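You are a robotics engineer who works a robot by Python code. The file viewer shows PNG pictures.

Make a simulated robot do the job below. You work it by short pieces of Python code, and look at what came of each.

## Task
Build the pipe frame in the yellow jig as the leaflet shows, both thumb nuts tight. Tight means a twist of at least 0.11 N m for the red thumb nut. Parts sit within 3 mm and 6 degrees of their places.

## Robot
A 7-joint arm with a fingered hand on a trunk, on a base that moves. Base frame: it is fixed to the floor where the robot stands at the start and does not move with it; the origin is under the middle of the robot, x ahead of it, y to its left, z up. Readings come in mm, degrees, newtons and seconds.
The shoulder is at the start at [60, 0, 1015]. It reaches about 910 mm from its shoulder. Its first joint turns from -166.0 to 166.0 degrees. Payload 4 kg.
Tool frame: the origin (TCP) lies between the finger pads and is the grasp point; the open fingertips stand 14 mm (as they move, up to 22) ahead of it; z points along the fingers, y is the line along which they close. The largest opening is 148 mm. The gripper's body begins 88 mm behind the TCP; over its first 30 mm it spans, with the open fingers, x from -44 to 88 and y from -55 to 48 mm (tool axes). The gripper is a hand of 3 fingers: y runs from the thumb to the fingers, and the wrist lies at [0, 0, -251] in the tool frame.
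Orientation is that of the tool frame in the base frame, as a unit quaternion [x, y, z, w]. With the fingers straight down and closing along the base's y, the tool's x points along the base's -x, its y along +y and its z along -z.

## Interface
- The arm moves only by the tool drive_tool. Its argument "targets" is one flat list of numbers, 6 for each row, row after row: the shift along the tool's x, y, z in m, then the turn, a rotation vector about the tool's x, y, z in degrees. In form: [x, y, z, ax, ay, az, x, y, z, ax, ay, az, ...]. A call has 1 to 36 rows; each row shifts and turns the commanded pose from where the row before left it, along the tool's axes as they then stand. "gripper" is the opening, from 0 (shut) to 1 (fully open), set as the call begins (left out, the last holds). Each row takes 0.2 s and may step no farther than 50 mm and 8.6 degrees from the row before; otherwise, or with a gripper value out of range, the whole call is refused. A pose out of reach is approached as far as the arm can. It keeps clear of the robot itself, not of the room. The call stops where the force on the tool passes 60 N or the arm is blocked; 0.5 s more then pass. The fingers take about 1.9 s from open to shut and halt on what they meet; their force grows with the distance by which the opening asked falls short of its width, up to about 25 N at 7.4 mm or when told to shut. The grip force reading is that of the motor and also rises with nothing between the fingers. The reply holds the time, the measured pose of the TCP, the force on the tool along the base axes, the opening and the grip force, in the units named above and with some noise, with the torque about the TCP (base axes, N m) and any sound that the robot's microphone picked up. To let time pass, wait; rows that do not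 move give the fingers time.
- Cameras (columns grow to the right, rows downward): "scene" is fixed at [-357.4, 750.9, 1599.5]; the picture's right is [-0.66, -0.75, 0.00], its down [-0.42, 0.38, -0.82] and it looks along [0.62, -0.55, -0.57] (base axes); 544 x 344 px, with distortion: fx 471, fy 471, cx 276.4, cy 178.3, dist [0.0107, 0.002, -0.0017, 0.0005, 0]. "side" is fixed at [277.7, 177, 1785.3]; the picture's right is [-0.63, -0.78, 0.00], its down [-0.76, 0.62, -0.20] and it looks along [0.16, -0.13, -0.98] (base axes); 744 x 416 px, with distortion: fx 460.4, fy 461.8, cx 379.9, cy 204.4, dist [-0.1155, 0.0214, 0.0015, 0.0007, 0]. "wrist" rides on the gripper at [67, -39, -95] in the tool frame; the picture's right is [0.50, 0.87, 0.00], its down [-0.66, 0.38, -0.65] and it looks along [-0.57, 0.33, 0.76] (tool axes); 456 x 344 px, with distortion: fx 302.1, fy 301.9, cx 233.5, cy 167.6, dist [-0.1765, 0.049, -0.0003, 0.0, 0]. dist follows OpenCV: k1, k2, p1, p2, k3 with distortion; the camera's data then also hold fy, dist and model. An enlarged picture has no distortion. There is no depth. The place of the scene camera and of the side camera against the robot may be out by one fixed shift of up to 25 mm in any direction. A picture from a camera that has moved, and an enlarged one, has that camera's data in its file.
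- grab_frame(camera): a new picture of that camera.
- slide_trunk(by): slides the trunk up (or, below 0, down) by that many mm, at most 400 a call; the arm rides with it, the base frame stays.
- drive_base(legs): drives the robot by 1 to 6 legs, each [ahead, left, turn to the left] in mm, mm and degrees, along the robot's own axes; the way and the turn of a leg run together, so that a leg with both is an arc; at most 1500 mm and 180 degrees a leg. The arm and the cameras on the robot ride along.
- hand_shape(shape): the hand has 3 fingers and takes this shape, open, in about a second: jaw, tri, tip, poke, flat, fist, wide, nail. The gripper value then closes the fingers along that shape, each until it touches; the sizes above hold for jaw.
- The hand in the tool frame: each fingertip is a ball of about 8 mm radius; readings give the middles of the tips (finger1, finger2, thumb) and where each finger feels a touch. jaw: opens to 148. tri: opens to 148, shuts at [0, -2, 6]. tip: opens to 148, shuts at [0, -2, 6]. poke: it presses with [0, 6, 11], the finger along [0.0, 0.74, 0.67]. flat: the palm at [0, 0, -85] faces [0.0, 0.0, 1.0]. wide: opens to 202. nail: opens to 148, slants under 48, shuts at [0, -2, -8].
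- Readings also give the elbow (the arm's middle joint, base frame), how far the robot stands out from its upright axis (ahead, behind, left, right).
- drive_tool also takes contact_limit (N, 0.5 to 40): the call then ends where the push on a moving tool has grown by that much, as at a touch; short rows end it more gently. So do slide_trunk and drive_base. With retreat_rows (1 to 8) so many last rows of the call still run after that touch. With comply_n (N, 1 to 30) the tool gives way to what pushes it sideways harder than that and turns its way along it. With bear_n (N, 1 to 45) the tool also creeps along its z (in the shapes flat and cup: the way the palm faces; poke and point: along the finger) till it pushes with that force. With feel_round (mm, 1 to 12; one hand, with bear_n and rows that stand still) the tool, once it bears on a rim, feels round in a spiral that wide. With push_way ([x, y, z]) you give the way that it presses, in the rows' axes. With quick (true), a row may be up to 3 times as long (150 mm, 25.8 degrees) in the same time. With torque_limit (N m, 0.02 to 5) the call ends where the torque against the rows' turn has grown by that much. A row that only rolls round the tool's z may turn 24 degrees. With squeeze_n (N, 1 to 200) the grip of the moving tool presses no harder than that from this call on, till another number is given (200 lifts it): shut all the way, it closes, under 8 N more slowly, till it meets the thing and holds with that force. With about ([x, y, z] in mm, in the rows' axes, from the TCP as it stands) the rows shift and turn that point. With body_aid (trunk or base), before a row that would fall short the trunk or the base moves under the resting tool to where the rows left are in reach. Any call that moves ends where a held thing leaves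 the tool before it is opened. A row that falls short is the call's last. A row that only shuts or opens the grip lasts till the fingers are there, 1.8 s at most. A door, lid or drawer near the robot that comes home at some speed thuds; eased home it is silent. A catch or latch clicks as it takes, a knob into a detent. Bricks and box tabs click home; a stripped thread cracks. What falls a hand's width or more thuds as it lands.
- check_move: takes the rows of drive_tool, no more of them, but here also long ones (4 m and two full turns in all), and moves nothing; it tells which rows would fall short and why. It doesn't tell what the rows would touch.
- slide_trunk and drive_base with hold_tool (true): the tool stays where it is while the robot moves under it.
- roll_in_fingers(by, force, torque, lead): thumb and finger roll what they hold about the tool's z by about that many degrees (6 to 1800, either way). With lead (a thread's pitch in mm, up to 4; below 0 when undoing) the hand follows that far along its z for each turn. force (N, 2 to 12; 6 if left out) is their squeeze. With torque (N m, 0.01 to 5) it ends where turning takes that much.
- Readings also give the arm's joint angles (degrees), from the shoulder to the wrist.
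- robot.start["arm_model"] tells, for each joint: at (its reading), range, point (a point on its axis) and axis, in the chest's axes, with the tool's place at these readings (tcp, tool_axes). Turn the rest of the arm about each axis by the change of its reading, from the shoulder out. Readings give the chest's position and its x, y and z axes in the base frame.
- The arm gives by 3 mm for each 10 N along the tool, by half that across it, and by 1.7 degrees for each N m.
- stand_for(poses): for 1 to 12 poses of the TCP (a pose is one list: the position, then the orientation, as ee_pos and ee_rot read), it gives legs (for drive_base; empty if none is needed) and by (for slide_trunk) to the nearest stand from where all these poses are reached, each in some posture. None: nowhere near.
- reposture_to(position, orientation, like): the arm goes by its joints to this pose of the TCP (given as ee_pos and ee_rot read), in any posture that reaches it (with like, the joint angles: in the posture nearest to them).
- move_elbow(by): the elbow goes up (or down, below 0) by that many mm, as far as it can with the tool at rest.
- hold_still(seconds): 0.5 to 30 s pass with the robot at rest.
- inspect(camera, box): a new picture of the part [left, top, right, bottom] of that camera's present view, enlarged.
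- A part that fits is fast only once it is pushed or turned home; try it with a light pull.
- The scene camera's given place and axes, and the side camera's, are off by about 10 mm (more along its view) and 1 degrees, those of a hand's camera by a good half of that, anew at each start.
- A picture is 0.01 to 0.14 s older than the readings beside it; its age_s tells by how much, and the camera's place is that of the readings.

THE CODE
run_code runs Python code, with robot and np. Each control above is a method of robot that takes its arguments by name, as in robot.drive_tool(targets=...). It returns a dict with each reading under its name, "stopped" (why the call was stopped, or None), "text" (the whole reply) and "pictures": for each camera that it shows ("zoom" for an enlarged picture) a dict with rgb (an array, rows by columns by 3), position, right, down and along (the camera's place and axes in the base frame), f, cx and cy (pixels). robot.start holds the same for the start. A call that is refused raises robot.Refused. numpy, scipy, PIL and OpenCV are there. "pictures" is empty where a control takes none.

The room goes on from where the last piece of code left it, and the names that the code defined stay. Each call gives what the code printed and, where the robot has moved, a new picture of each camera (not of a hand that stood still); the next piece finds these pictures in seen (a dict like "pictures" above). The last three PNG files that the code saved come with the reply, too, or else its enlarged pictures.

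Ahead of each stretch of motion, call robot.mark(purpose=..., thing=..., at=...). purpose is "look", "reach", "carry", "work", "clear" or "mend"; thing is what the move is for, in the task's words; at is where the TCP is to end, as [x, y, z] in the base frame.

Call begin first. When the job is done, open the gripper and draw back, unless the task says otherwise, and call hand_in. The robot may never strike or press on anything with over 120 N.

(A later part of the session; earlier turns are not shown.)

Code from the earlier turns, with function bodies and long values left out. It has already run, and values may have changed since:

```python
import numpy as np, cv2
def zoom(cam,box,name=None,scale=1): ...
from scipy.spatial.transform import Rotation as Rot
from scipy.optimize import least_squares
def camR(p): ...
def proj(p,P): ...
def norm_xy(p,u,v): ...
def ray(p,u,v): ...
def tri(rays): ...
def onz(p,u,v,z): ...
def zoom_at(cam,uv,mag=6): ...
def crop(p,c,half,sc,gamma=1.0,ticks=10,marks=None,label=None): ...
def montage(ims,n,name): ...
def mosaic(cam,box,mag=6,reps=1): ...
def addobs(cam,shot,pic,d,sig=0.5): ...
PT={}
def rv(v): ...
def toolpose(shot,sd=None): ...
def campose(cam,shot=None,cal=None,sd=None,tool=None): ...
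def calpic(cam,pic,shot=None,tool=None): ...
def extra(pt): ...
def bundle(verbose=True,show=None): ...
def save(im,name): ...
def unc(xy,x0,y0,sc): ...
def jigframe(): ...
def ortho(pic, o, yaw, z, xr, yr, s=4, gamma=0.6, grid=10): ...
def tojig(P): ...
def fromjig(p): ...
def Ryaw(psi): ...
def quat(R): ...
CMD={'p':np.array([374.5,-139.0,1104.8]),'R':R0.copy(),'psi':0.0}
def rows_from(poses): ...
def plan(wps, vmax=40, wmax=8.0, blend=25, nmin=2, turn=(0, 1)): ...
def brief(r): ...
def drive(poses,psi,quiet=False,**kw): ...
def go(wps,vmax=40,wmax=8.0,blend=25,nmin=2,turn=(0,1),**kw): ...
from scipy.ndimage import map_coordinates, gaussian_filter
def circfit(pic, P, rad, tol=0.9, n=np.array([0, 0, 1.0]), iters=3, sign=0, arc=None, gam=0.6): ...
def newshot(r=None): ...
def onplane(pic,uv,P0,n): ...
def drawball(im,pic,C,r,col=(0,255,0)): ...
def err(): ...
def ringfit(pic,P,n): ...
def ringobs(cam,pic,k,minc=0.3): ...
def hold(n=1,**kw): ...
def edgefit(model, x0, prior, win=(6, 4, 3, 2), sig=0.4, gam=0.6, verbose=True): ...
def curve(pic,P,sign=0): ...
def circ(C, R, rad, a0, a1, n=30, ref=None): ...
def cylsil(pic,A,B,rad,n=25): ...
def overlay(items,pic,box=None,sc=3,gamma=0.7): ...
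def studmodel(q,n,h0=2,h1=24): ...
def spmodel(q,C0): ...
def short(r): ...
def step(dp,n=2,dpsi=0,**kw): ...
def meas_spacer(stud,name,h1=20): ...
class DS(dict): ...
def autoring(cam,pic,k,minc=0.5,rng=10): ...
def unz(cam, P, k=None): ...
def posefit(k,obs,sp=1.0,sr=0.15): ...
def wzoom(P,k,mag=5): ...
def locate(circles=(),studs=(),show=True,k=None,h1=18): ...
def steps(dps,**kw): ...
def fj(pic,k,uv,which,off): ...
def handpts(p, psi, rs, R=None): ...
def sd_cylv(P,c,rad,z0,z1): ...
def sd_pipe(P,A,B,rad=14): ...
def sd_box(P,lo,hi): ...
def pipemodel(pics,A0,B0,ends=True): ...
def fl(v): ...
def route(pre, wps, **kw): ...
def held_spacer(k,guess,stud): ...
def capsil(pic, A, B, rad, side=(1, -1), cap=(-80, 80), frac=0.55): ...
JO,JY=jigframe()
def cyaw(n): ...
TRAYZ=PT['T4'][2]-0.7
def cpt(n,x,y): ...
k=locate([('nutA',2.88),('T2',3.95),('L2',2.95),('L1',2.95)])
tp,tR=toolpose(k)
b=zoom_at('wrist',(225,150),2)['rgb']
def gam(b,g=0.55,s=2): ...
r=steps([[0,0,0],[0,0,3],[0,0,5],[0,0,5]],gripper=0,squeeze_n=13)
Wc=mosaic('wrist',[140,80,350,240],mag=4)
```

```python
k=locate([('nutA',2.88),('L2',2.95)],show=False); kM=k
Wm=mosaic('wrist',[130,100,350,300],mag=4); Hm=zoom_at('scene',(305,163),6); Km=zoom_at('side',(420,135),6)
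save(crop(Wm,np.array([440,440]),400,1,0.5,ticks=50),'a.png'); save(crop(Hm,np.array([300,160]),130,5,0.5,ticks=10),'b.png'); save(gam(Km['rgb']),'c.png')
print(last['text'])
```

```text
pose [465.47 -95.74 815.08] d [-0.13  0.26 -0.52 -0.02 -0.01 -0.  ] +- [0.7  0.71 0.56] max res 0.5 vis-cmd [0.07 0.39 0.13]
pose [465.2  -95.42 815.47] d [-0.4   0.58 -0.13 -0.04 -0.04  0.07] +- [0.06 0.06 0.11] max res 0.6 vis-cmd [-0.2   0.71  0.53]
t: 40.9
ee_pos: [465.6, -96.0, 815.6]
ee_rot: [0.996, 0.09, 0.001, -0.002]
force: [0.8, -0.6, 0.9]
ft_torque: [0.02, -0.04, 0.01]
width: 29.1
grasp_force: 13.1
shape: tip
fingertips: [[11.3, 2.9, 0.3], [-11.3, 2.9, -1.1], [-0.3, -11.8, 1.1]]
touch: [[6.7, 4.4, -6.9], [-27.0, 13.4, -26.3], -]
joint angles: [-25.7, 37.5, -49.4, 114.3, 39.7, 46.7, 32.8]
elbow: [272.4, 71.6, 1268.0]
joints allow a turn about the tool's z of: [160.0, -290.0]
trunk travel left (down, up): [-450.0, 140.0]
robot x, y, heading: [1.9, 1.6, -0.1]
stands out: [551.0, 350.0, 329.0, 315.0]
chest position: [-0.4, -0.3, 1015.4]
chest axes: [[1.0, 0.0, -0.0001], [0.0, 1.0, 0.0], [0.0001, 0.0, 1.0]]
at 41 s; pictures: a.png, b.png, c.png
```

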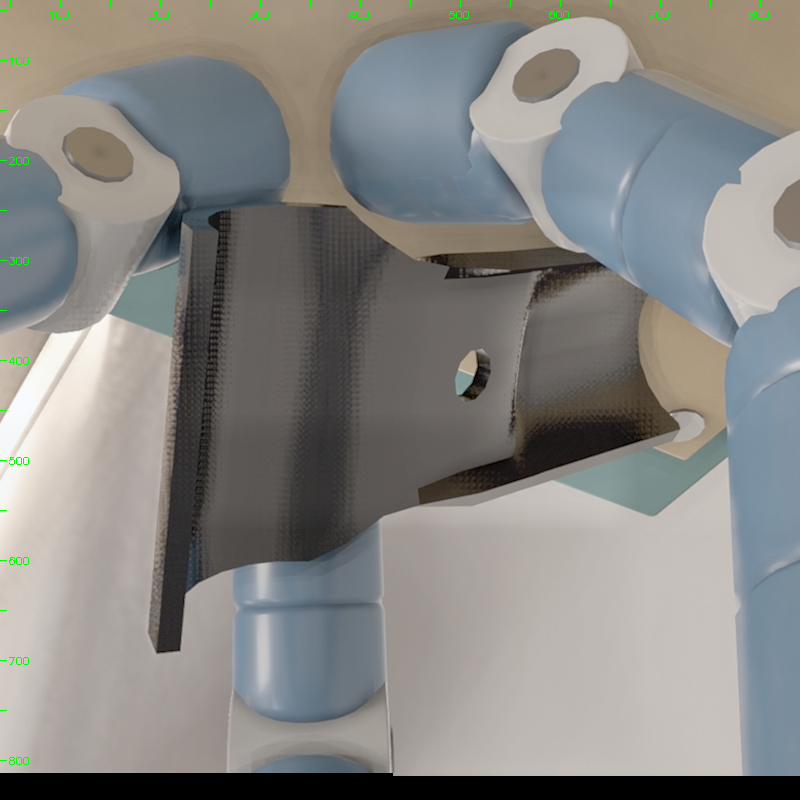

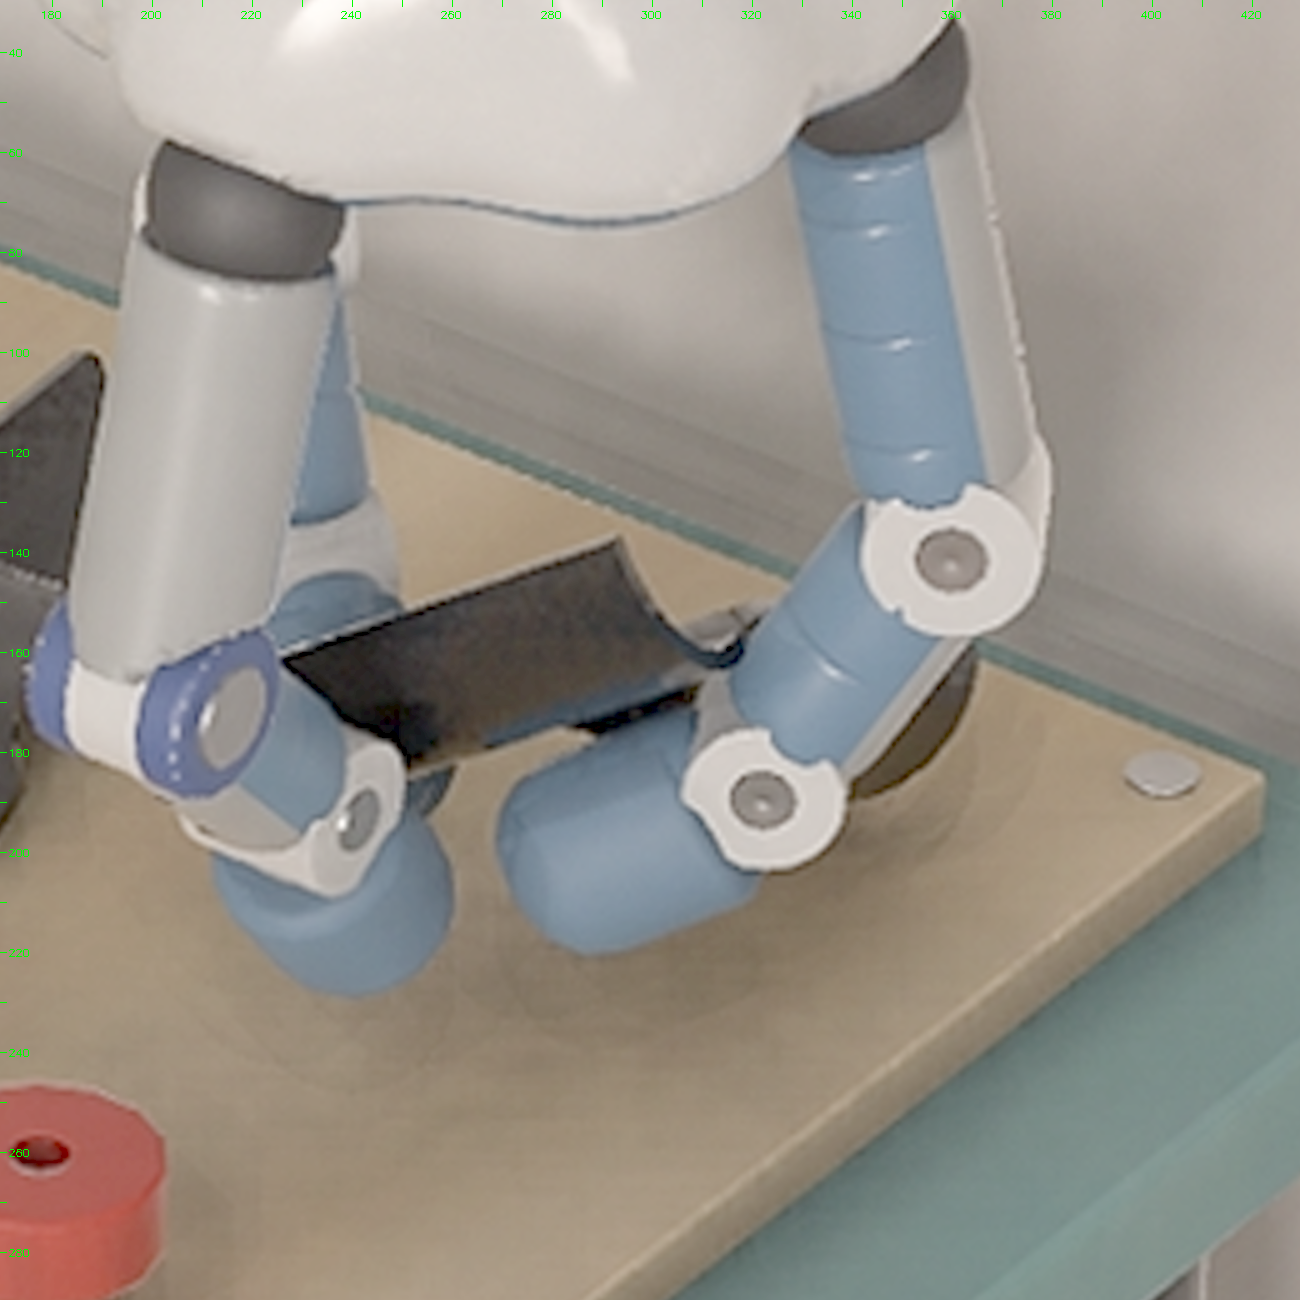

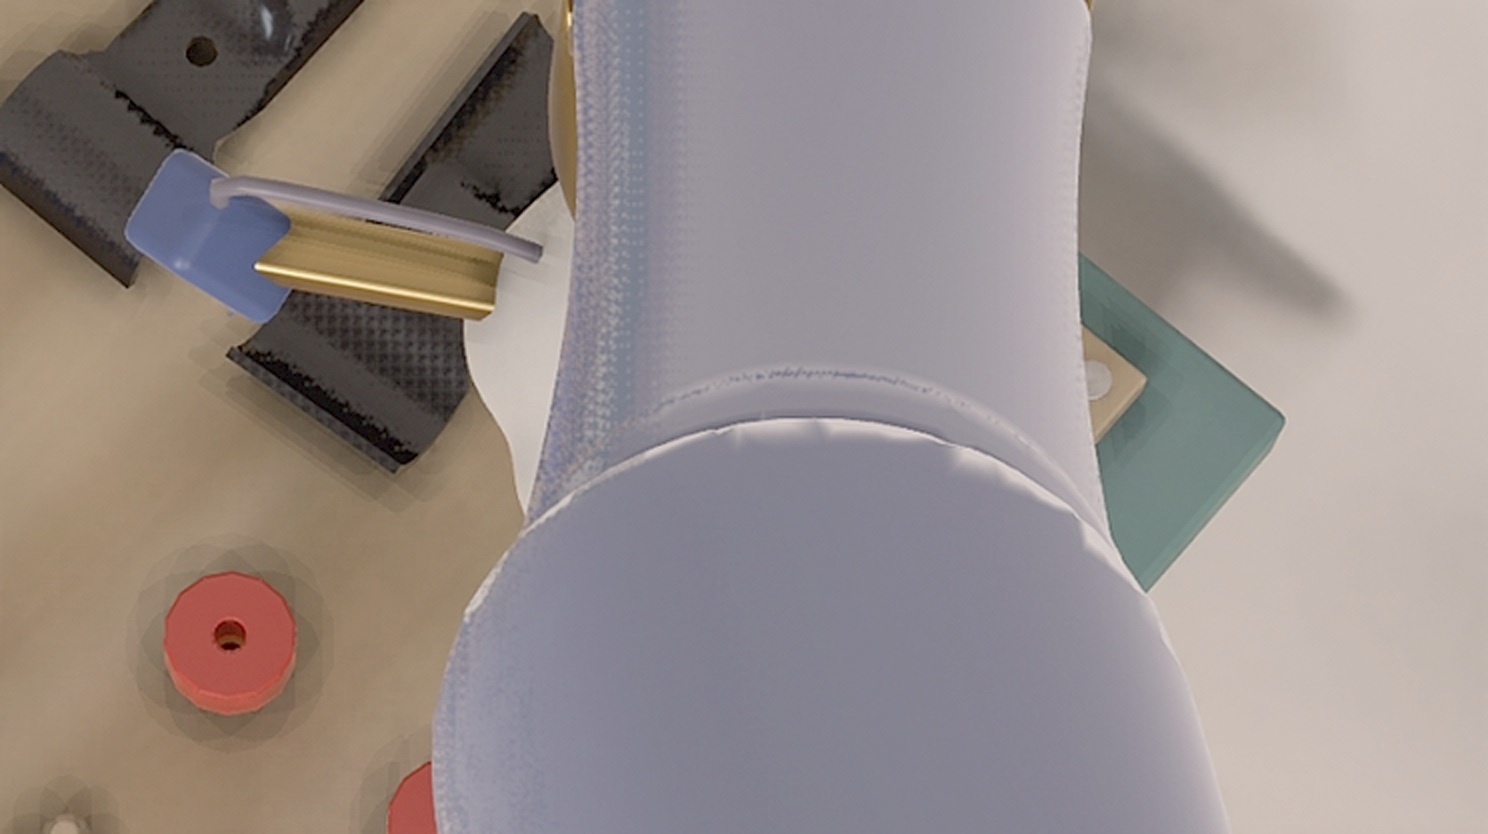

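```python
CL=dict(df=(19.75,44.2,2.6),dn=(-19.75,44.2,2.6),sf=(15,-46.2,2.2),sn=(-15,-46.2,2.2),wf=(19.7,19.5,-4.5),wn=(-19.7,19.5,-4.5),h=(0,0,0))
def pnp(obs,p0,R0_,model=CL):
    def res(x):
        R=rv(x[3:])@R0_; return np.concatenate([(proj(q,p0+x[:3]+R@np.array(model[n],float))[0]-uv)/s for q,n,uv,s in obs])
    s=least_squares(res,np.zeros(6),loss='soft_l1'); print('res',s.fun.round(1)); return p0+s.x[:3],rv(s.x[3:])@R0_
qw=calpic('wrist',Wm,kM); qs=calpic('scene',Hm)
obs=[(qw,'df',(222,262),4),(qw,'dn',(197,693),3),(qw,'h',(512,414),2),(qw,'sn',(718,480),3),(qw,'wf',(385,246),6),(qw,'wn',(350,601),8),(qs,'dn',(293.6,137.2),1),(qs,'df',(226.2,161.2),1)]
pc,Rc=pnp(obs,PT['L1']+[0,0,20],rv([0,0,10])@rv([25,0,0]))
tp,tR=toolpose(kM)
print('hole',pc-[0,0,TRAYZ],'axes\n',Rc,'euler zxy',Rot.from_matrix(Rc).as_euler('ZXY',degrees=True))
def clamp_cloud():
    P=[]
    for Y in np.arange(-46,-11,2.):
        for a in np.radians(np.linspace(-70,70,15)): P.append((16.3*np.sin(a),Y,7.1-16.3*np.cos(a)))
    for X in np.linspace(-19.7,19.7,15):
        for a in np.radians(np.linspace(-45,73,15)): P.append((X,28.6+16.3*np.sin(a),7.1-16.3*np.cos(a)))
    for X in np.linspace(-14.5,14.5,11):
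        for Y in np.arange(-10,16,2.): P.append((X,Y,-2.3))
    return np.array(P)
CC=clamp_cloud(); Wd=pc+CC@Rc.T; i=np.argmin(Wd[:,2]); print('lowest',CC[i],Wd[i]-[0,0,TRAYZ],'in tool',tR.T@(Wd[i]-tp))
for n,v in CL.items(): P=pc+Rc@np.array(v); print(n,'tool',tR.T@(P-tp),'height',P[2]-TRAYZ)
for t in last['touch'][:2]: print('touch in clamp',Rc.T@(tp+tR@np.array(t)-pc))
for t in last['fingertips']: print('tip in clamp',Rc.T@(tp+tR@np.array(t)-pc))
```

```text
res [ 1.   2.4 -0.2 -2.2 -0.2  0.9  0.4 -0.7 -0.9  0.8 -0.2 -0.7 -0.1 -1.2 -1.2  0.8]
hole [ 461.51 -121.54   34.25] axes
 [[ 0.71 -0.15  0.69]
 [ 0.47  0.82 -0.31]
 [-0.52  0.55  0.65]] euler zxy [10.05 33.15 38.55]
lowest [ 10.48 -46.    -5.39] [ 471.97 -152.83    0.11] in tool [-3.79 57.78 29.04]
df tool [  9.04 -17.56 -20.41] height 49.81508080888398
dn tool [-21.87  -4.35 -41.15] height 70.427419473692
sf tool [ 4.47 59.69 26.56] height 2.6043251920401644
sn tool [-19.01  69.72  10.8 ] height 18.2592659501222
wf tool [ 4.42  0.13 -2.35] height 31.687124425445404
wn tool [-26.42  13.3  -23.04] height 52.24727995439321
h tool [-8.33 25.01 -5.02] height 34.25180947505419
touch in clamp [17.67 18.41  1.73]
touch in clamp [-21.9   21.19  -2.69]
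tip in clamp [25.55 15.78 -0.76]
tip in clamp [  7.13  16.39 -13.91]
tip in clamp [ 21.81  27.6  -14.81]
at 41 s; pictures: none, as the robot has not moved
```

```python
robot.mark(purpose='mend',thing='first lower clamp half, slipped in the fingers: set it back on the tray',at=fl(CMD['p']+[0,2,-11]))
r=steps([[0,0.5,-3],[0,0.7,-3],[0,0.5,-3],[0,0.3,-2]],contact_limit=3)
save(gam(zoom_at('scene',(300,167),6)['rgb']),'a.png')
if r['stopped'] is None:
    r=hold(2,gripper=34/148,squeeze_n=5,quiet=True); short(r)
    save(gam(zoom_at('scene',(300,167),6)['rgb']),'b.png'); save(gam(zoom_at('wrist',(245,175),2)['rgb']),'c.png')
```

```text
stopped None | pos [465.8, -94.5, 804.6] cmd [465.4  -94.13 803.94] | F [-0.4, 0.2, 0.4] | w 14.3 g 13.0 | tips [[6.0, 3.4, 1.2], [-6.6, 3.0, 1.1], [0.2, -7.1, 1.9]] touch None
stopped None | pos [465.9, -94.5, 804.4] cmd [465.4  -94.13 803.94] | F [-0.19, -0.05, -0.46] | w 34.4 g 0.1 | tips [[21.9, 13.4, 6.3], [-21.4, 12.2, 5.8], [-0.2, -25.0, 5.8]] touch None
at 43 s; pictures: scene, wrist, side, a.png, b.png, c.png
```

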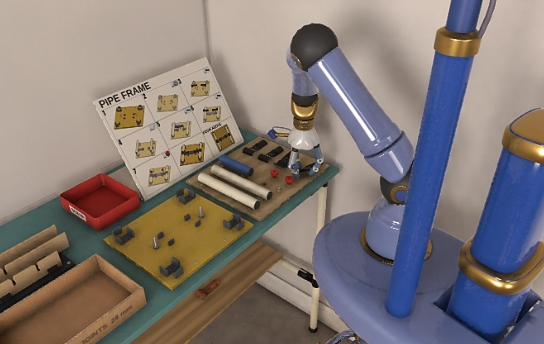

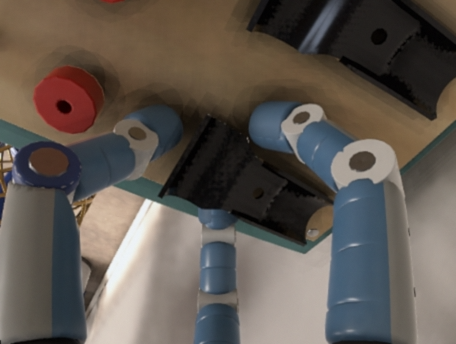

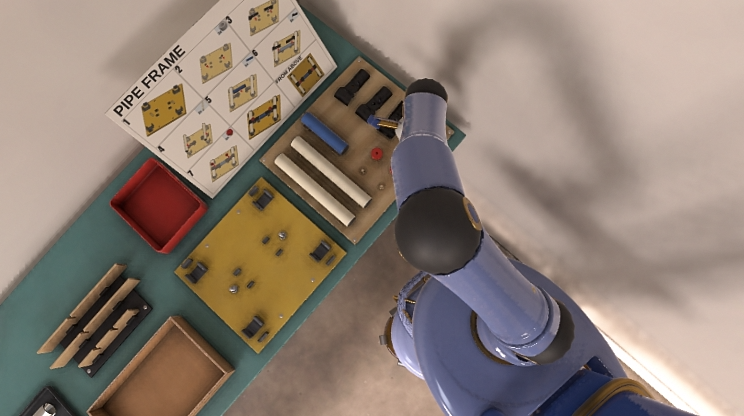

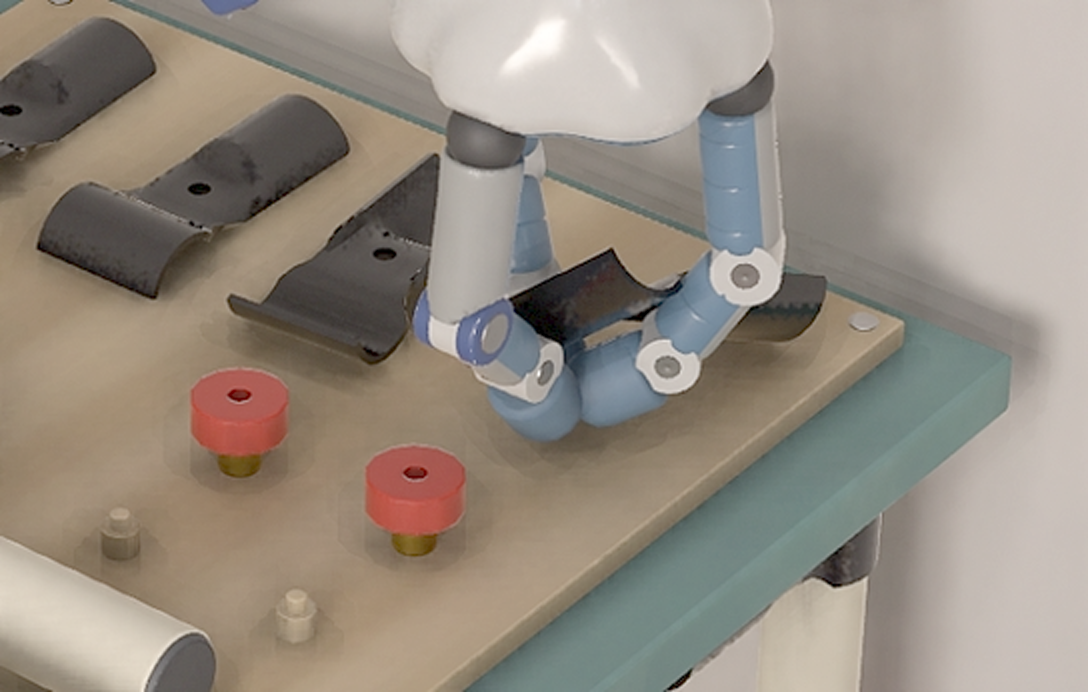

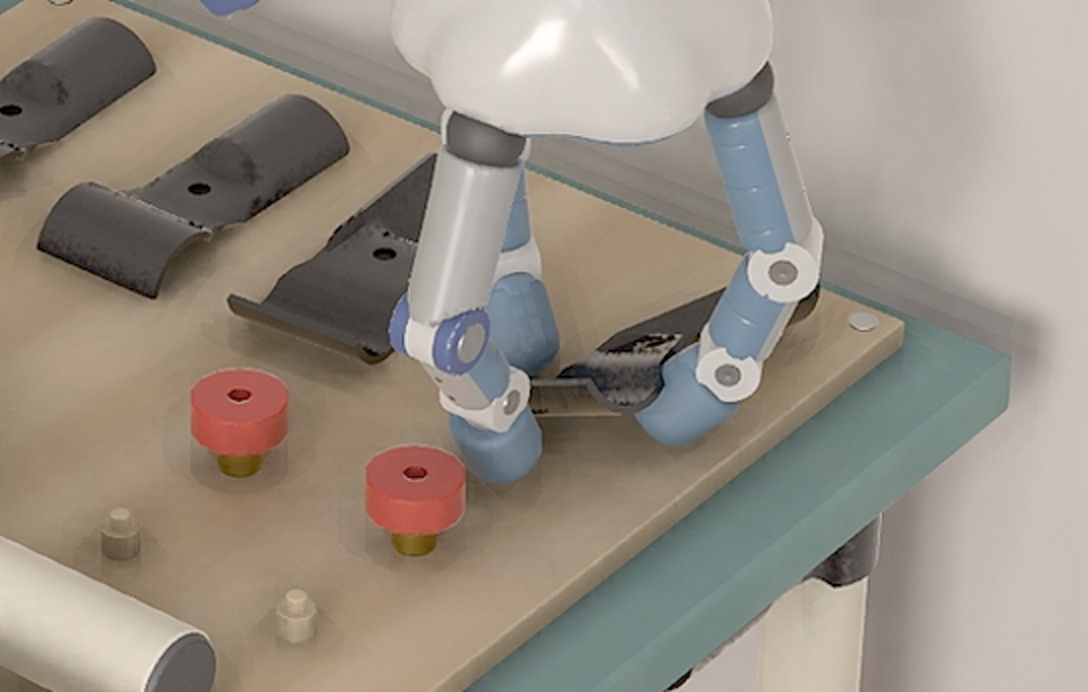

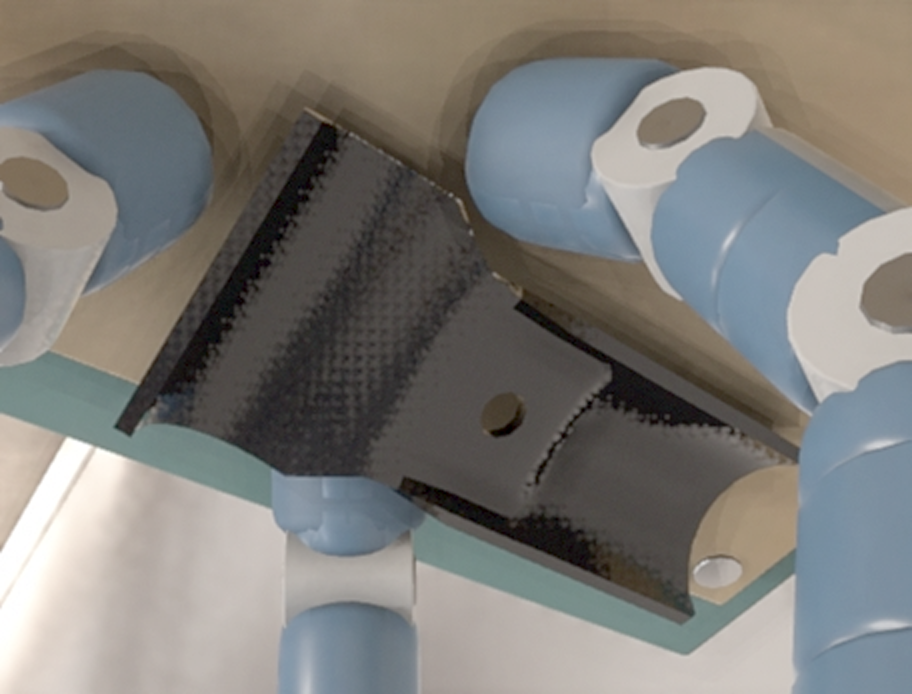

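```python
k=locate([('nutA',2.88),('L2',2.95),('T2',3.95)],show=False)
Z=zoom_at('wrist',(245,175),2); Hs=zoom_at('scene',(300,167),6); qw=calpic('wrist',Z,k); qs=calpic('scene',Hs)
h=lambda x,y:((x-.5)/2,(y-.5)/2)
obs=[(qw,'df',h(307,108),1),(qw,'dn',h(116,428),1),(qw,'h',h(503,414),1),(qw,'sn',h(688,622),1),(qw,'wn',h(274,474),3),(qs,'dn',h(590,382),2)]
pc,Rc=pnp(obs,PT['L1']+[0,0,5],rv([0,0,10])@rv([0,20,0]))
tp,tR=toolpose(k)
print('hole',tojig(pc),'h',pc[2]-TRAYZ,'euler zxy',Rot.from_matrix(Rc).as_euler('ZXY',degrees=True),'tool',tojig(tp))
Wd=pc+CC@Rc.T; J=np.array([tojig(p) for p in Wd]); print('extent',J.min(0),J.max(0), 'lowest',Wd[:,2].min()-TRAYZ)
for n,v in CL.items(): P=pc+Rc@np.array(v); print(n,'tool',tR.T@(P-tp),'height',P[2]-TRAYZ)
for t in last['fingertips']: print('tip in clamp',Rc.T@(tp+tR@np.array(t)-pc))
print(tojig(PT['T2']),tojig(PT['nutA']),tojig(PT['L1']))
```

```text
pose [466.35 -93.42 803.7 ] d [ 0.45  1.08 -0.7  -0.06  0.02 -0.01] +- [0.75 0.78 0.61] max res 1.1 vis-cmd [ 0.95  0.71 -0.25]
pose [466.25 -92.92 804.12] d [ 0.35  1.58 -0.28 -0.08 -0.05  0.09] +- [0.05 0.05 0.07] max res 1.6 vis-cmd [0.85 1.21 0.17]
res [-0.8  0.3  0.2 -0.3  0.7  0.1 -0.5  0.1  2.2  0.  -1.6 -0.1]
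hole [ -96.7  -435.61   12.42] h 14.63743940419431 euler zxy [ 1.35  5.57 26.94] tool [ -88.99 -408.15   15.75]
extent [-116.67 -482.51   -1.94] [ -71.49 -390.68   27.66] lowest 0.2734161184395134
df tool [ 17.71 -13.69   5.73] height 12.328954381848234
dn tool [-17.29 -17.56 -12.18] height 30.13840877228347
sf tool [-0.87 74.65 12.45] height 5.343057135374124
sn tool [-27.45  71.71  -1.15] height 18.869225026843992
wf tool [10.69  9.49 14.33] height 3.6547410214219553
wn tool [-24.22   5.63  -3.53] height 21.419108185552318
h tool [-7.86 27.43  3.25] height 14.63743940419431
tip in clamp [26.38 18.17  8.11]
tip in clamp [-12.33  12.6  -10.53]
tip in clamp [ 2.81 52.5  -7.03]
[-121.79 -495.81   -1.59] [ -89.75 -343.99   18.7 ] [ -89.92 -432.76    7.08]
at 43 s; pictures: 304_zoom.png, 305_zoom.png, 306_zoom.png
```

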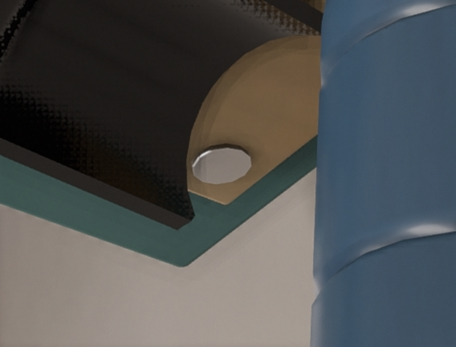

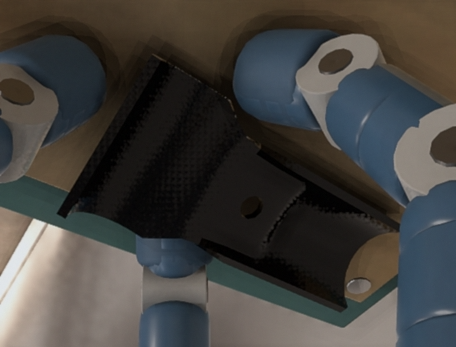

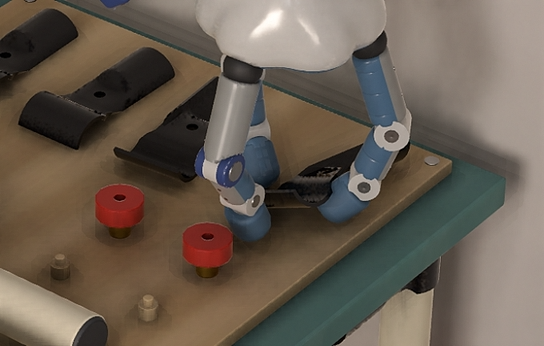

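```python
def jv(v): return rv([0,0,JY])@np.array(v,float)
r=steps([jv([-2,-2.5,0]),jv([-2,-2,0]),jv([-2,-1,0]),[0,0,0]],gripper=56/148)
save(gam(zoom_at('scene',(303,167),6)['rgb']),'b.png'); Z=zoom_at('wrist',(245,165),2); save(gam(Z['rgb']),'c.png')
```

```text
stopped None | pos [461.1, -102.3, 803.9] cmd [ 460.46 -100.6   803.94] | F [0.1, -0.7, 0.2] | w 56.4 g 0.0 | tips [[30.9, 17.9, 4.7], [-30.9, 17.9, 6.2], [0.1, -35.6, 6.3]] touch None
at 44 s; pictures: scene, wrist, side, b.png, c.png
```

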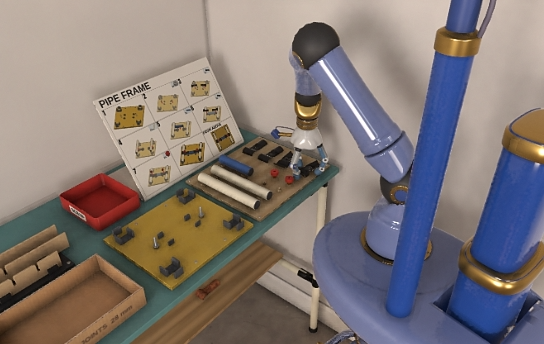

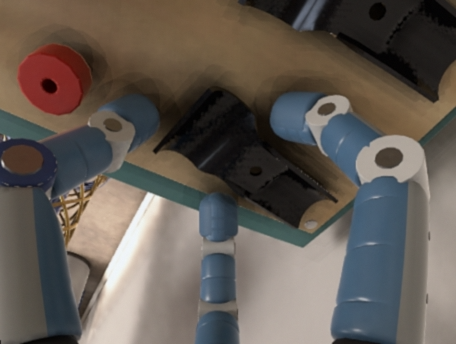

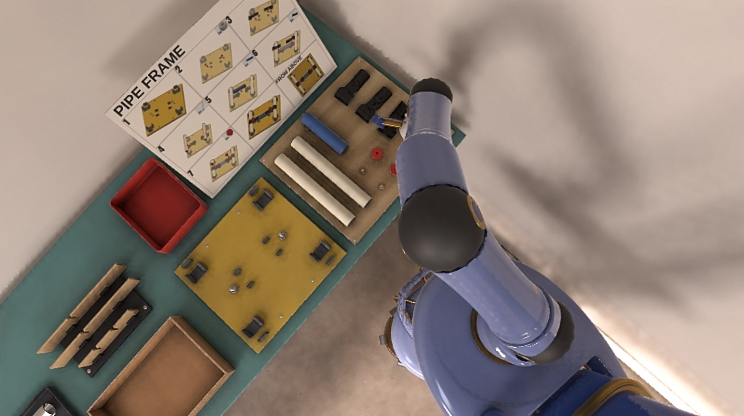

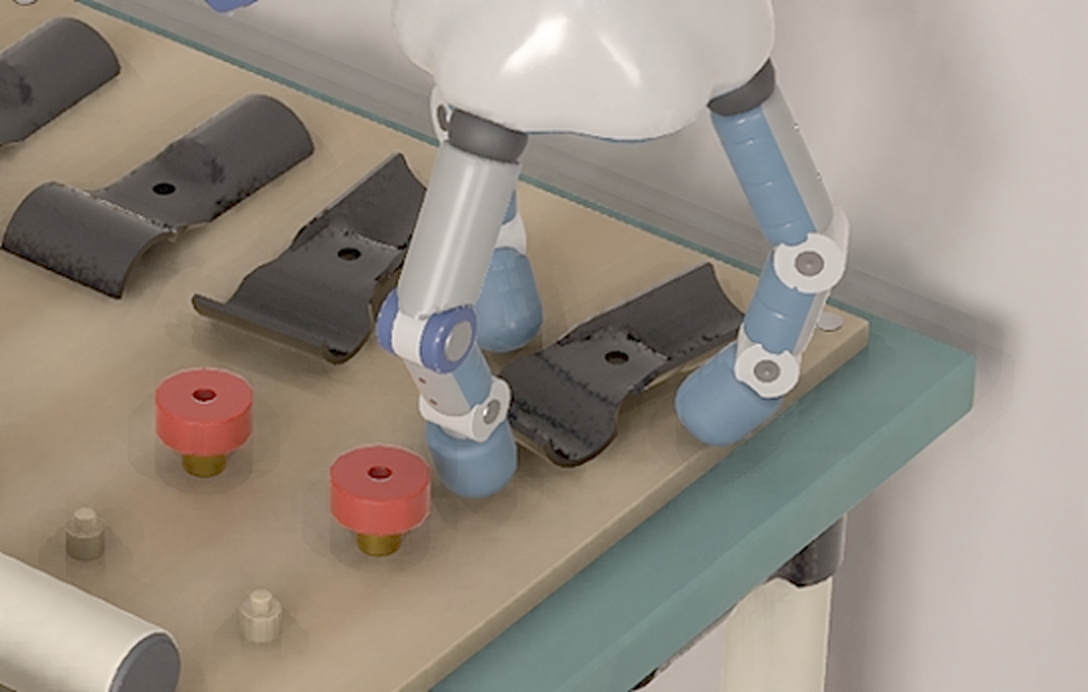

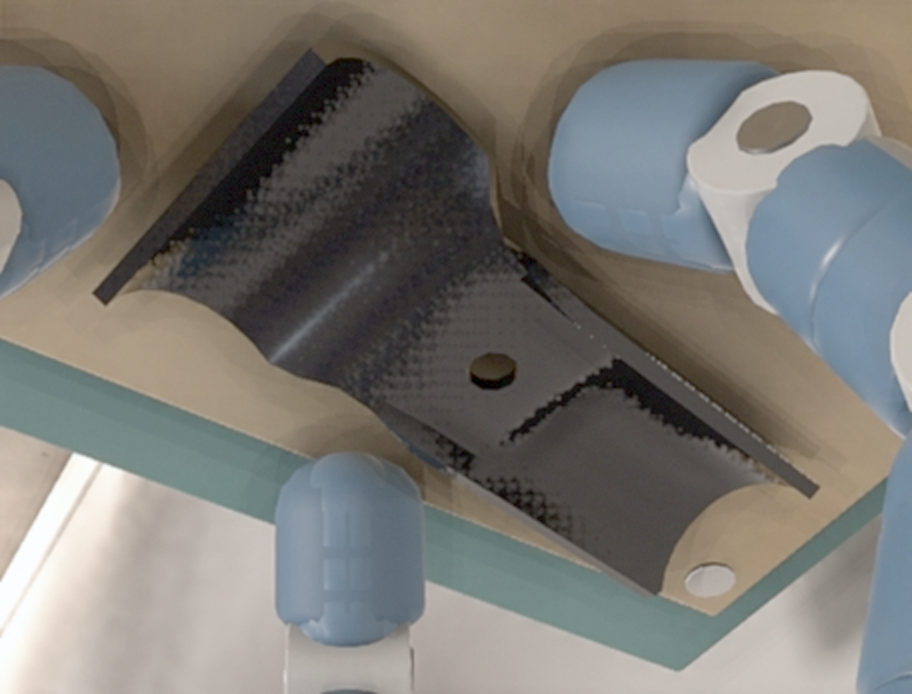

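```python
k=locate([('nutA',2.88),('L2',2.95),('T2',3.95)],show=False); kk=k
Wc=mosaic('wrist',[135,75,355,245],mag=4); qw=calpic('wrist',Wc,k); qz=calpic('wrist',Z,k)
Hs=zoom_at('scene',(303,167),6); qs=calpic('scene',Hs)
obs=[(qz,'df',h(310,49),1),(qz,'dn',h(94,293),1),(qz,'h',h(493,370),1),(qz,'sn',h(658,598),1),(qz,'sf',h(818,487),1),(qs,'h',h(617,357),1),(qs,'sf',h(708,264),2)]
pc,Rc=pnp(obs,PT['L1'],rv([0,0,0])); print(tojig(pc),pc[2]-TRAYZ,Rot.from_matrix(Rc).as_euler('ZXY',degrees=True))
SH=np.array([7.1,28.5,16.4,14.1,74.,72.,19.75,-46.2,3.2,2.3])  # axis z, saddle y, Ro, Ri, lip angle, rim angle, half width, sleeve end, hole r, thickness
def isblue(pic,uv):
    c=np.stack([map_coordinates(pic['rgb'][...,i].astype(float),[uv[:,1],uv[:,0]],order=1,mode='constant') for i in range(3)],1); return c
def lower_edges(q,p,R,sh=None):
    za,ys,Ro,Ri,al,ar,hw,ye,hr,th=SH if sh is None else sh; al=np.radians(al); ar=np.radians(ar); L=[]
    o=R.T@(q['position']-p); sx=1 if o[0]>0 else -1
    X=np.linspace(-hw+2,hw-2,24); L.append(np.c_[X,X*0+ys+Ro*np.sin(al),X*0+za-Ro*np.cos(al)])
    Y=np.linspace(ye+2,-6,24); L.append(np.c_[Y*0-sx*Ro*np.sin(ar),Y,Y*0+za-Ro*np.cos(ar)])
    a=np.radians(np.linspace(-20,62,20)); L.append(np.c_[a*0-sx*hw,ys+Ri*np.sin(a),za-Ri*np.cos(a)])
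    a=np.radians(np.linspace(-25,35,14)); L.append(np.c_[a*0+sx*hw,ys+Ro*np.sin(a),za-Ro*np.cos(a)])
    a=np.radians(np.linspace(-62,35,20))*sx; L.append(np.c_[Ri*np.sin(a),a*0+ye,za-Ri*np.cos(a)])
    a0=np.arctan2(o[1],o[0]); a=a0+np.radians(np.linspace(-65,65,14)); L.append(np.c_[hr*np.cos(a),hr*np.sin(a),a*0])
    a=a0+np.pi+np.radians(np.linspace(-55,55,12)); L.append(np.c_[hr*np.cos(a),hr*np.sin(a),a*0-th])
    return [curve(q,p+l@R.T) for l in L]
def mfit(x): return lower_edges(qw,np.r_[pc[:2]+x[:2],TRAYZ+9.35],rv([0,0,yaw0+x[2]]),SH+x[3:])
yaw0=Rot.from_matrix(Rc).as_euler('ZXY',degrees=True)[0]
x=edgefit(mfit,np.zeros(13),[1,1,2,.2,.5,.15,.15,2,2,.3,.5,.2,.3],win=(8,5,3,2),gam=0.5)
save(overlay(mfit(x),qw,sc=2,gamma=0.5),'a.png'); print(SH+x[3:],yaw0+x[2])
```

```text
pose [ 461.73 -101.36  803.54] d [ 0.63  0.94 -0.36 -0.05  0.03 -0.01] +- [0.74 0.77 0.59] max res 0.9 vis-cmd [ 1.27 -0.76 -0.4 ]
pose [ 461.43 -100.82  804.08] d [ 0.33  1.48  0.18 -0.07 -0.03  0.06] +- [0.05 0.05 0.07] max res 1.5 vis-cmd [ 0.97 -0.22  0.13]
res [-0.1 -0.6  0.6  0.7 -0.2  0.5 -3.9 -0.4  1.1  0.2 -0.2  0.8 -0.9 -0.2]
[ -95.8  -436.6     6.65] 8.862206664344285 [-0.7  -0.66  0.97]
fit [ 0.21  0.13 -0.25  0.31  0.69 -0.25 -0.26  0.07 -4.13 -0.39 -0.31 -0.   -0.02] +- [0.06 0.06 0.03 0.15 0.09 0.11 0.15 2.   0.53 0.03 0.09 0.06 0.16] med 0.2491288710577616
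[  7.41  29.19  16.15  13.84  74.07  67.87  19.36 -46.51   3.2    2.28] -0.9496016923056263
at 44 s; pictures: a.png
```

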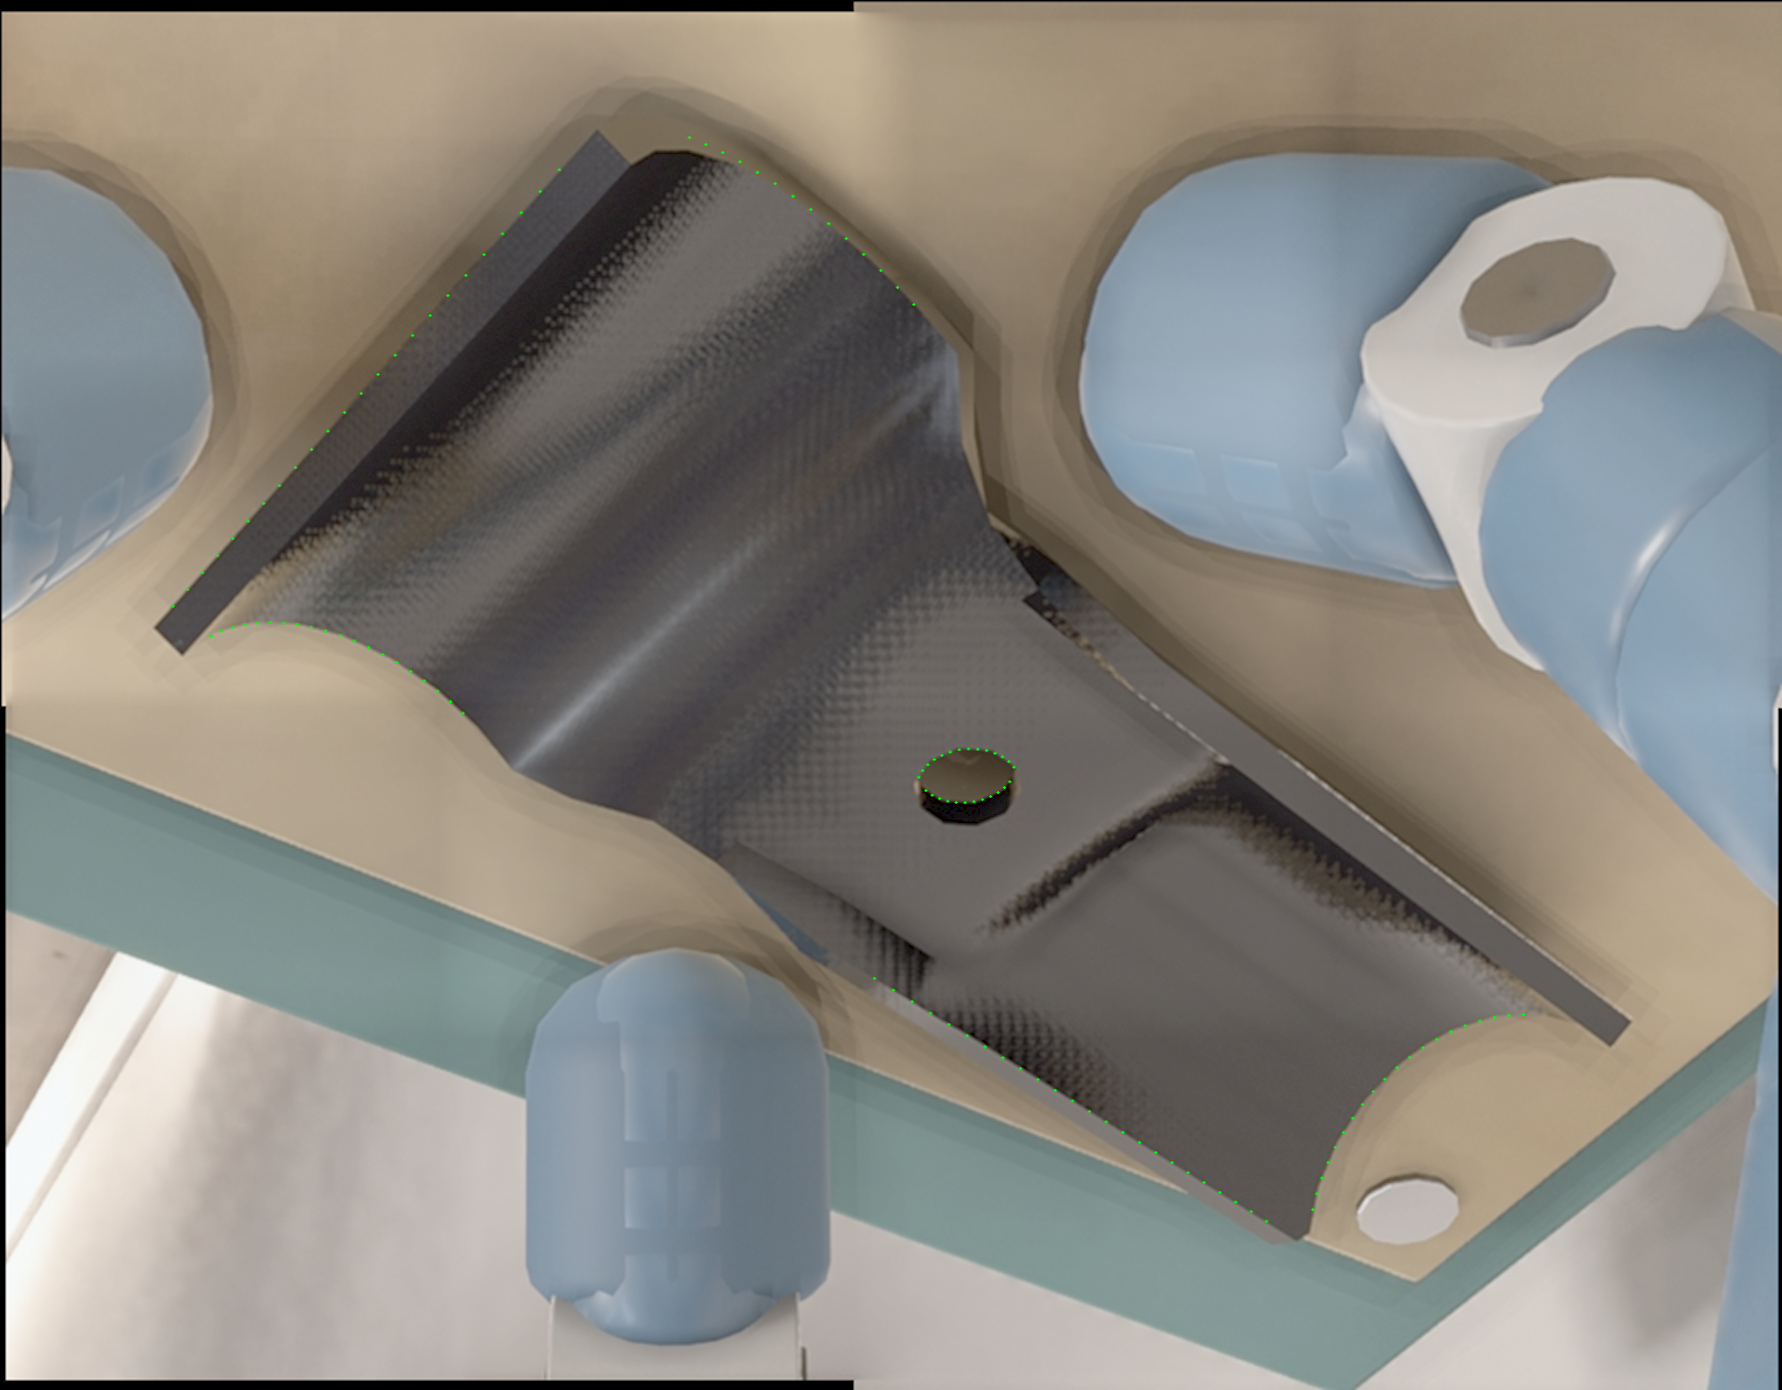

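```python
def lower_edges(q,p,R,sh=None):
    za,ys,Ro,Ri,al,ar,hw,ye,hr,th=SH if sh is None else sh; al=np.radians(al); ar=np.radians(ar); L=[]
    o=R.T@(q['position']-p); sx=1 if o[0]>0 else -1
    X=np.linspace(-hw+2,hw-2,24); L.append(np.c_[X,X*0+ys+Ro*np.sin(al),X*0+za-Ro*np.cos(al)])
    Y=np.linspace(ye+2,-6,24); L.append(np.c_[Y*0-sx*Ri*np.sin(ar),Y,Y*0+za-Ri*np.cos(ar)])
    Y=np.linspace(ye+2,-6,24); L.append(np.c_[Y*0+sx*Ro*np.sin(ar),Y,Y*0+za-Ro*np.cos(ar)])
    a=np.radians(np.linspace(-20,62,20)); L.append(np.c_[a*0-sx*hw,ys+Ri*np.sin(a),za-Ri*np.cos(a)])
    a=np.radians(np.linspace(-25,50,16)); L.append(np.c_[a*0+sx*hw,ys+Ri*np.sin(a),za-Ri*np.cos(a)])
    a=np.radians(np.linspace(-62,35,20))*sx; L.append(np.c_[Ri*np.sin(a),a*0+ye,za-Ri*np.cos(a)])
    a0=np.arctan2(o[1],o[0]); a=a0+np.radians(np.linspace(-65,65,14)); L.append(np.c_[hr*np.cos(a),hr*np.sin(a),a*0])
    a=a0+np.pi+np.radians(np.linspace(-55,55,12)); L.append(np.c_[hr*np.cos(a),hr*np.sin(a),a*0-th])
    return [curve(q,p+l@R.T) for l in L]
x=edgefit(mfit,np.zeros(13),[1,1,2,.2,.5,.15,.15,2,2,.3,.5,.2,.3],win=(8,5,3,2),gam=0.5)
save(overlay(mfit(x),qw,sc=1,gamma=0.5),'a.png'); SH=SH+x[3:]; print(SH,yaw0+x[2])
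L1p=np.r_[pc[:2]+x[:2],TRAYZ+9.35]; L1y=yaw0+x[2]
TILT=4.5
def Rg(psi,tilt): return Ryaw(psi)@rv([tilt,0,0])
def moveto(p,R,psi,n=3,pre=(),**kw):
    p0,Ra=CMD['p'].copy(),CMD['R'].copy(); w=Rot.from_matrix(R@Ra.T).as_rotvec()
    s=[(1-np.cos(np.pi*(i+1)/n))/2 if n>2 else (i+1)/n for i in range(n)]
    r=drive([(p0+(p-p0)*t,Rot.from_rotvec(w*t).as_matrix()@Ra) for t in s],psi,quiet=True,**kw); short(r); return r
tp,tR=toolpose(kk); e=tp-CMD['p']
T=L1p+rv([0,0,L1y])@np.array([0,24.0,0]); T[2]=TRAYZ+18.6
for psi_,p_ in ((CMD['psi'],tp),(L1y-180,T)):
    H=handpts(p_,psi_,[38.5]*3,Rg(psi_,0 if p_ is tp else TILT)); print([round(sd_cylv(h,PT['nutA'],12.3,795,807.2).min()-10.2,1) for h in H])
print(T-tp,e)
robot.mark(purpose='mend',thing='first lower clamp half: grip it anew',at=fl(T))
r=moveto(T-e*0.6,Rg(L1y-180,TILT),L1y-180,n=4,contact_limit=3)
```

```text
fit [ 0.23  0.16 -0.43 -0.03  0.31  0.   -0.06 -0.22  2.18  0.13 -0.89 -0.03 -0.09] +- [0.05 0.06 0.03 0.1  0.05 0.03 0.06 1.97 0.38 0.02 0.07 0.06 0.16] med 0.17862462313773736
[  7.07  28.81  16.4   14.04  73.78  74.18  19.88 -47.09   3.17   2.21] -1.1294753852860673
[np.float64(72.1), np.float64(75.8), np.float64(6.1)]
[np.float64(75.4), np.float64(66.6), np.float64(7.0)]
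[3.83 2.85 0.67] [ 0.97 -0.22  0.13]
stopped None | pos [463.7, -97.6, 804.6] cmd [464.67 -97.84 804.67] | F [-0.1, -0.1, 0.7] | w 56.5 g 0.0 | tips [[30.9, 17.9, 4.7], [-30.9, 17.9, 6.2], [0.1, -35.6, 6.3]] touch [None, [-27.9, 21.8, 14.5], None]
at 45 s; pictures: scene, wrist, side, a.png
```

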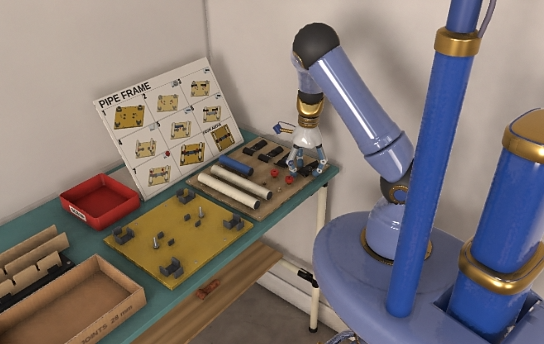

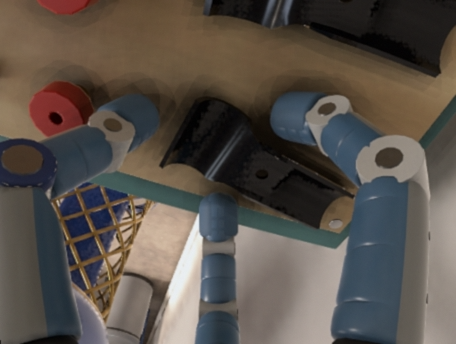

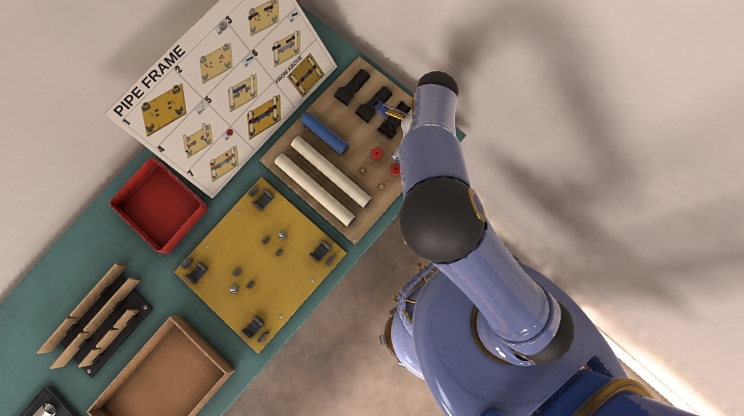

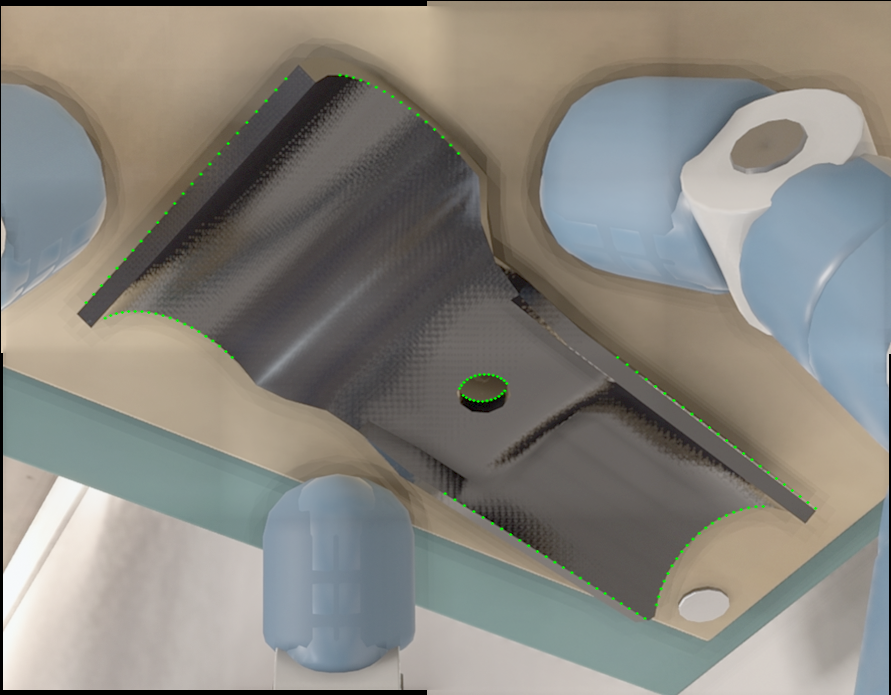

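```python
r=hold(1,gripper=0,squeeze_n=5,quiet=True); short(r)
HP={'p':np.array([0,24.,7.]),'R':rv([-TILT,0,0])@np.diag([1.,-1,-1])}   # clamp in the tool frame
def held_clamp(edges=None,name='a.png',win=(14,9,5,3,2),box=[140,80,365,245]):
    edges=edges or lower_edges
    W=mosaic('wrist',box,mag=4); q=calpic('wrist',W,tool=(np.zeros(3),np.eye(3)))
    def m(x): return edges(q,HP['p']+x[:3],rv(x[3:])@HP['R'])
    x=edgefit(m,np.zeros(6),[2,2,2,4,4,4],win=win,gam=0.5)
    save(overlay(m(x),q,sc=1,gamma=0.5),name)
    HP['p']=HP['p']+x[:3]; HP['R']=rv(x[3:])@HP['R']
    print('hole in tool',HP['p'],'world yaw,pitch,roll',Rot.from_matrix(Rot.from_quat(last['ee_rot']).as_matrix()@HP['R']).as_euler('ZXY',degrees=True))
    return W
W=held_clamp()
```

```text
stopped None | pos [463.6, -97.7, 804.6] cmd [464.67 -97.84 804.67] | F [-0.13, 0.18, 0.79] | w 39.4 g 5.1 | tips [[23.1, 14.3, 4.8], [-23.1, 14.0, 4.4], [-0.4, -26.2, 5.9]] touch [[20.0, 9.4, 9.2], [-19.7, 10.6, 7.7], [0.1, -19.9, 6.0]]
fit [-0.1   0.5   0.62  0.14 -0.19  0.39] +- [0.04 0.02 0.07 0.05 0.07 0.03] med 0.1613210380321967
hole in tool [-0.1  24.5   7.62] world yaw,pitch,roll [-1.29 -0.01  0.25]
at 47 s; pictures: scene, wrist, side, a.png
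```

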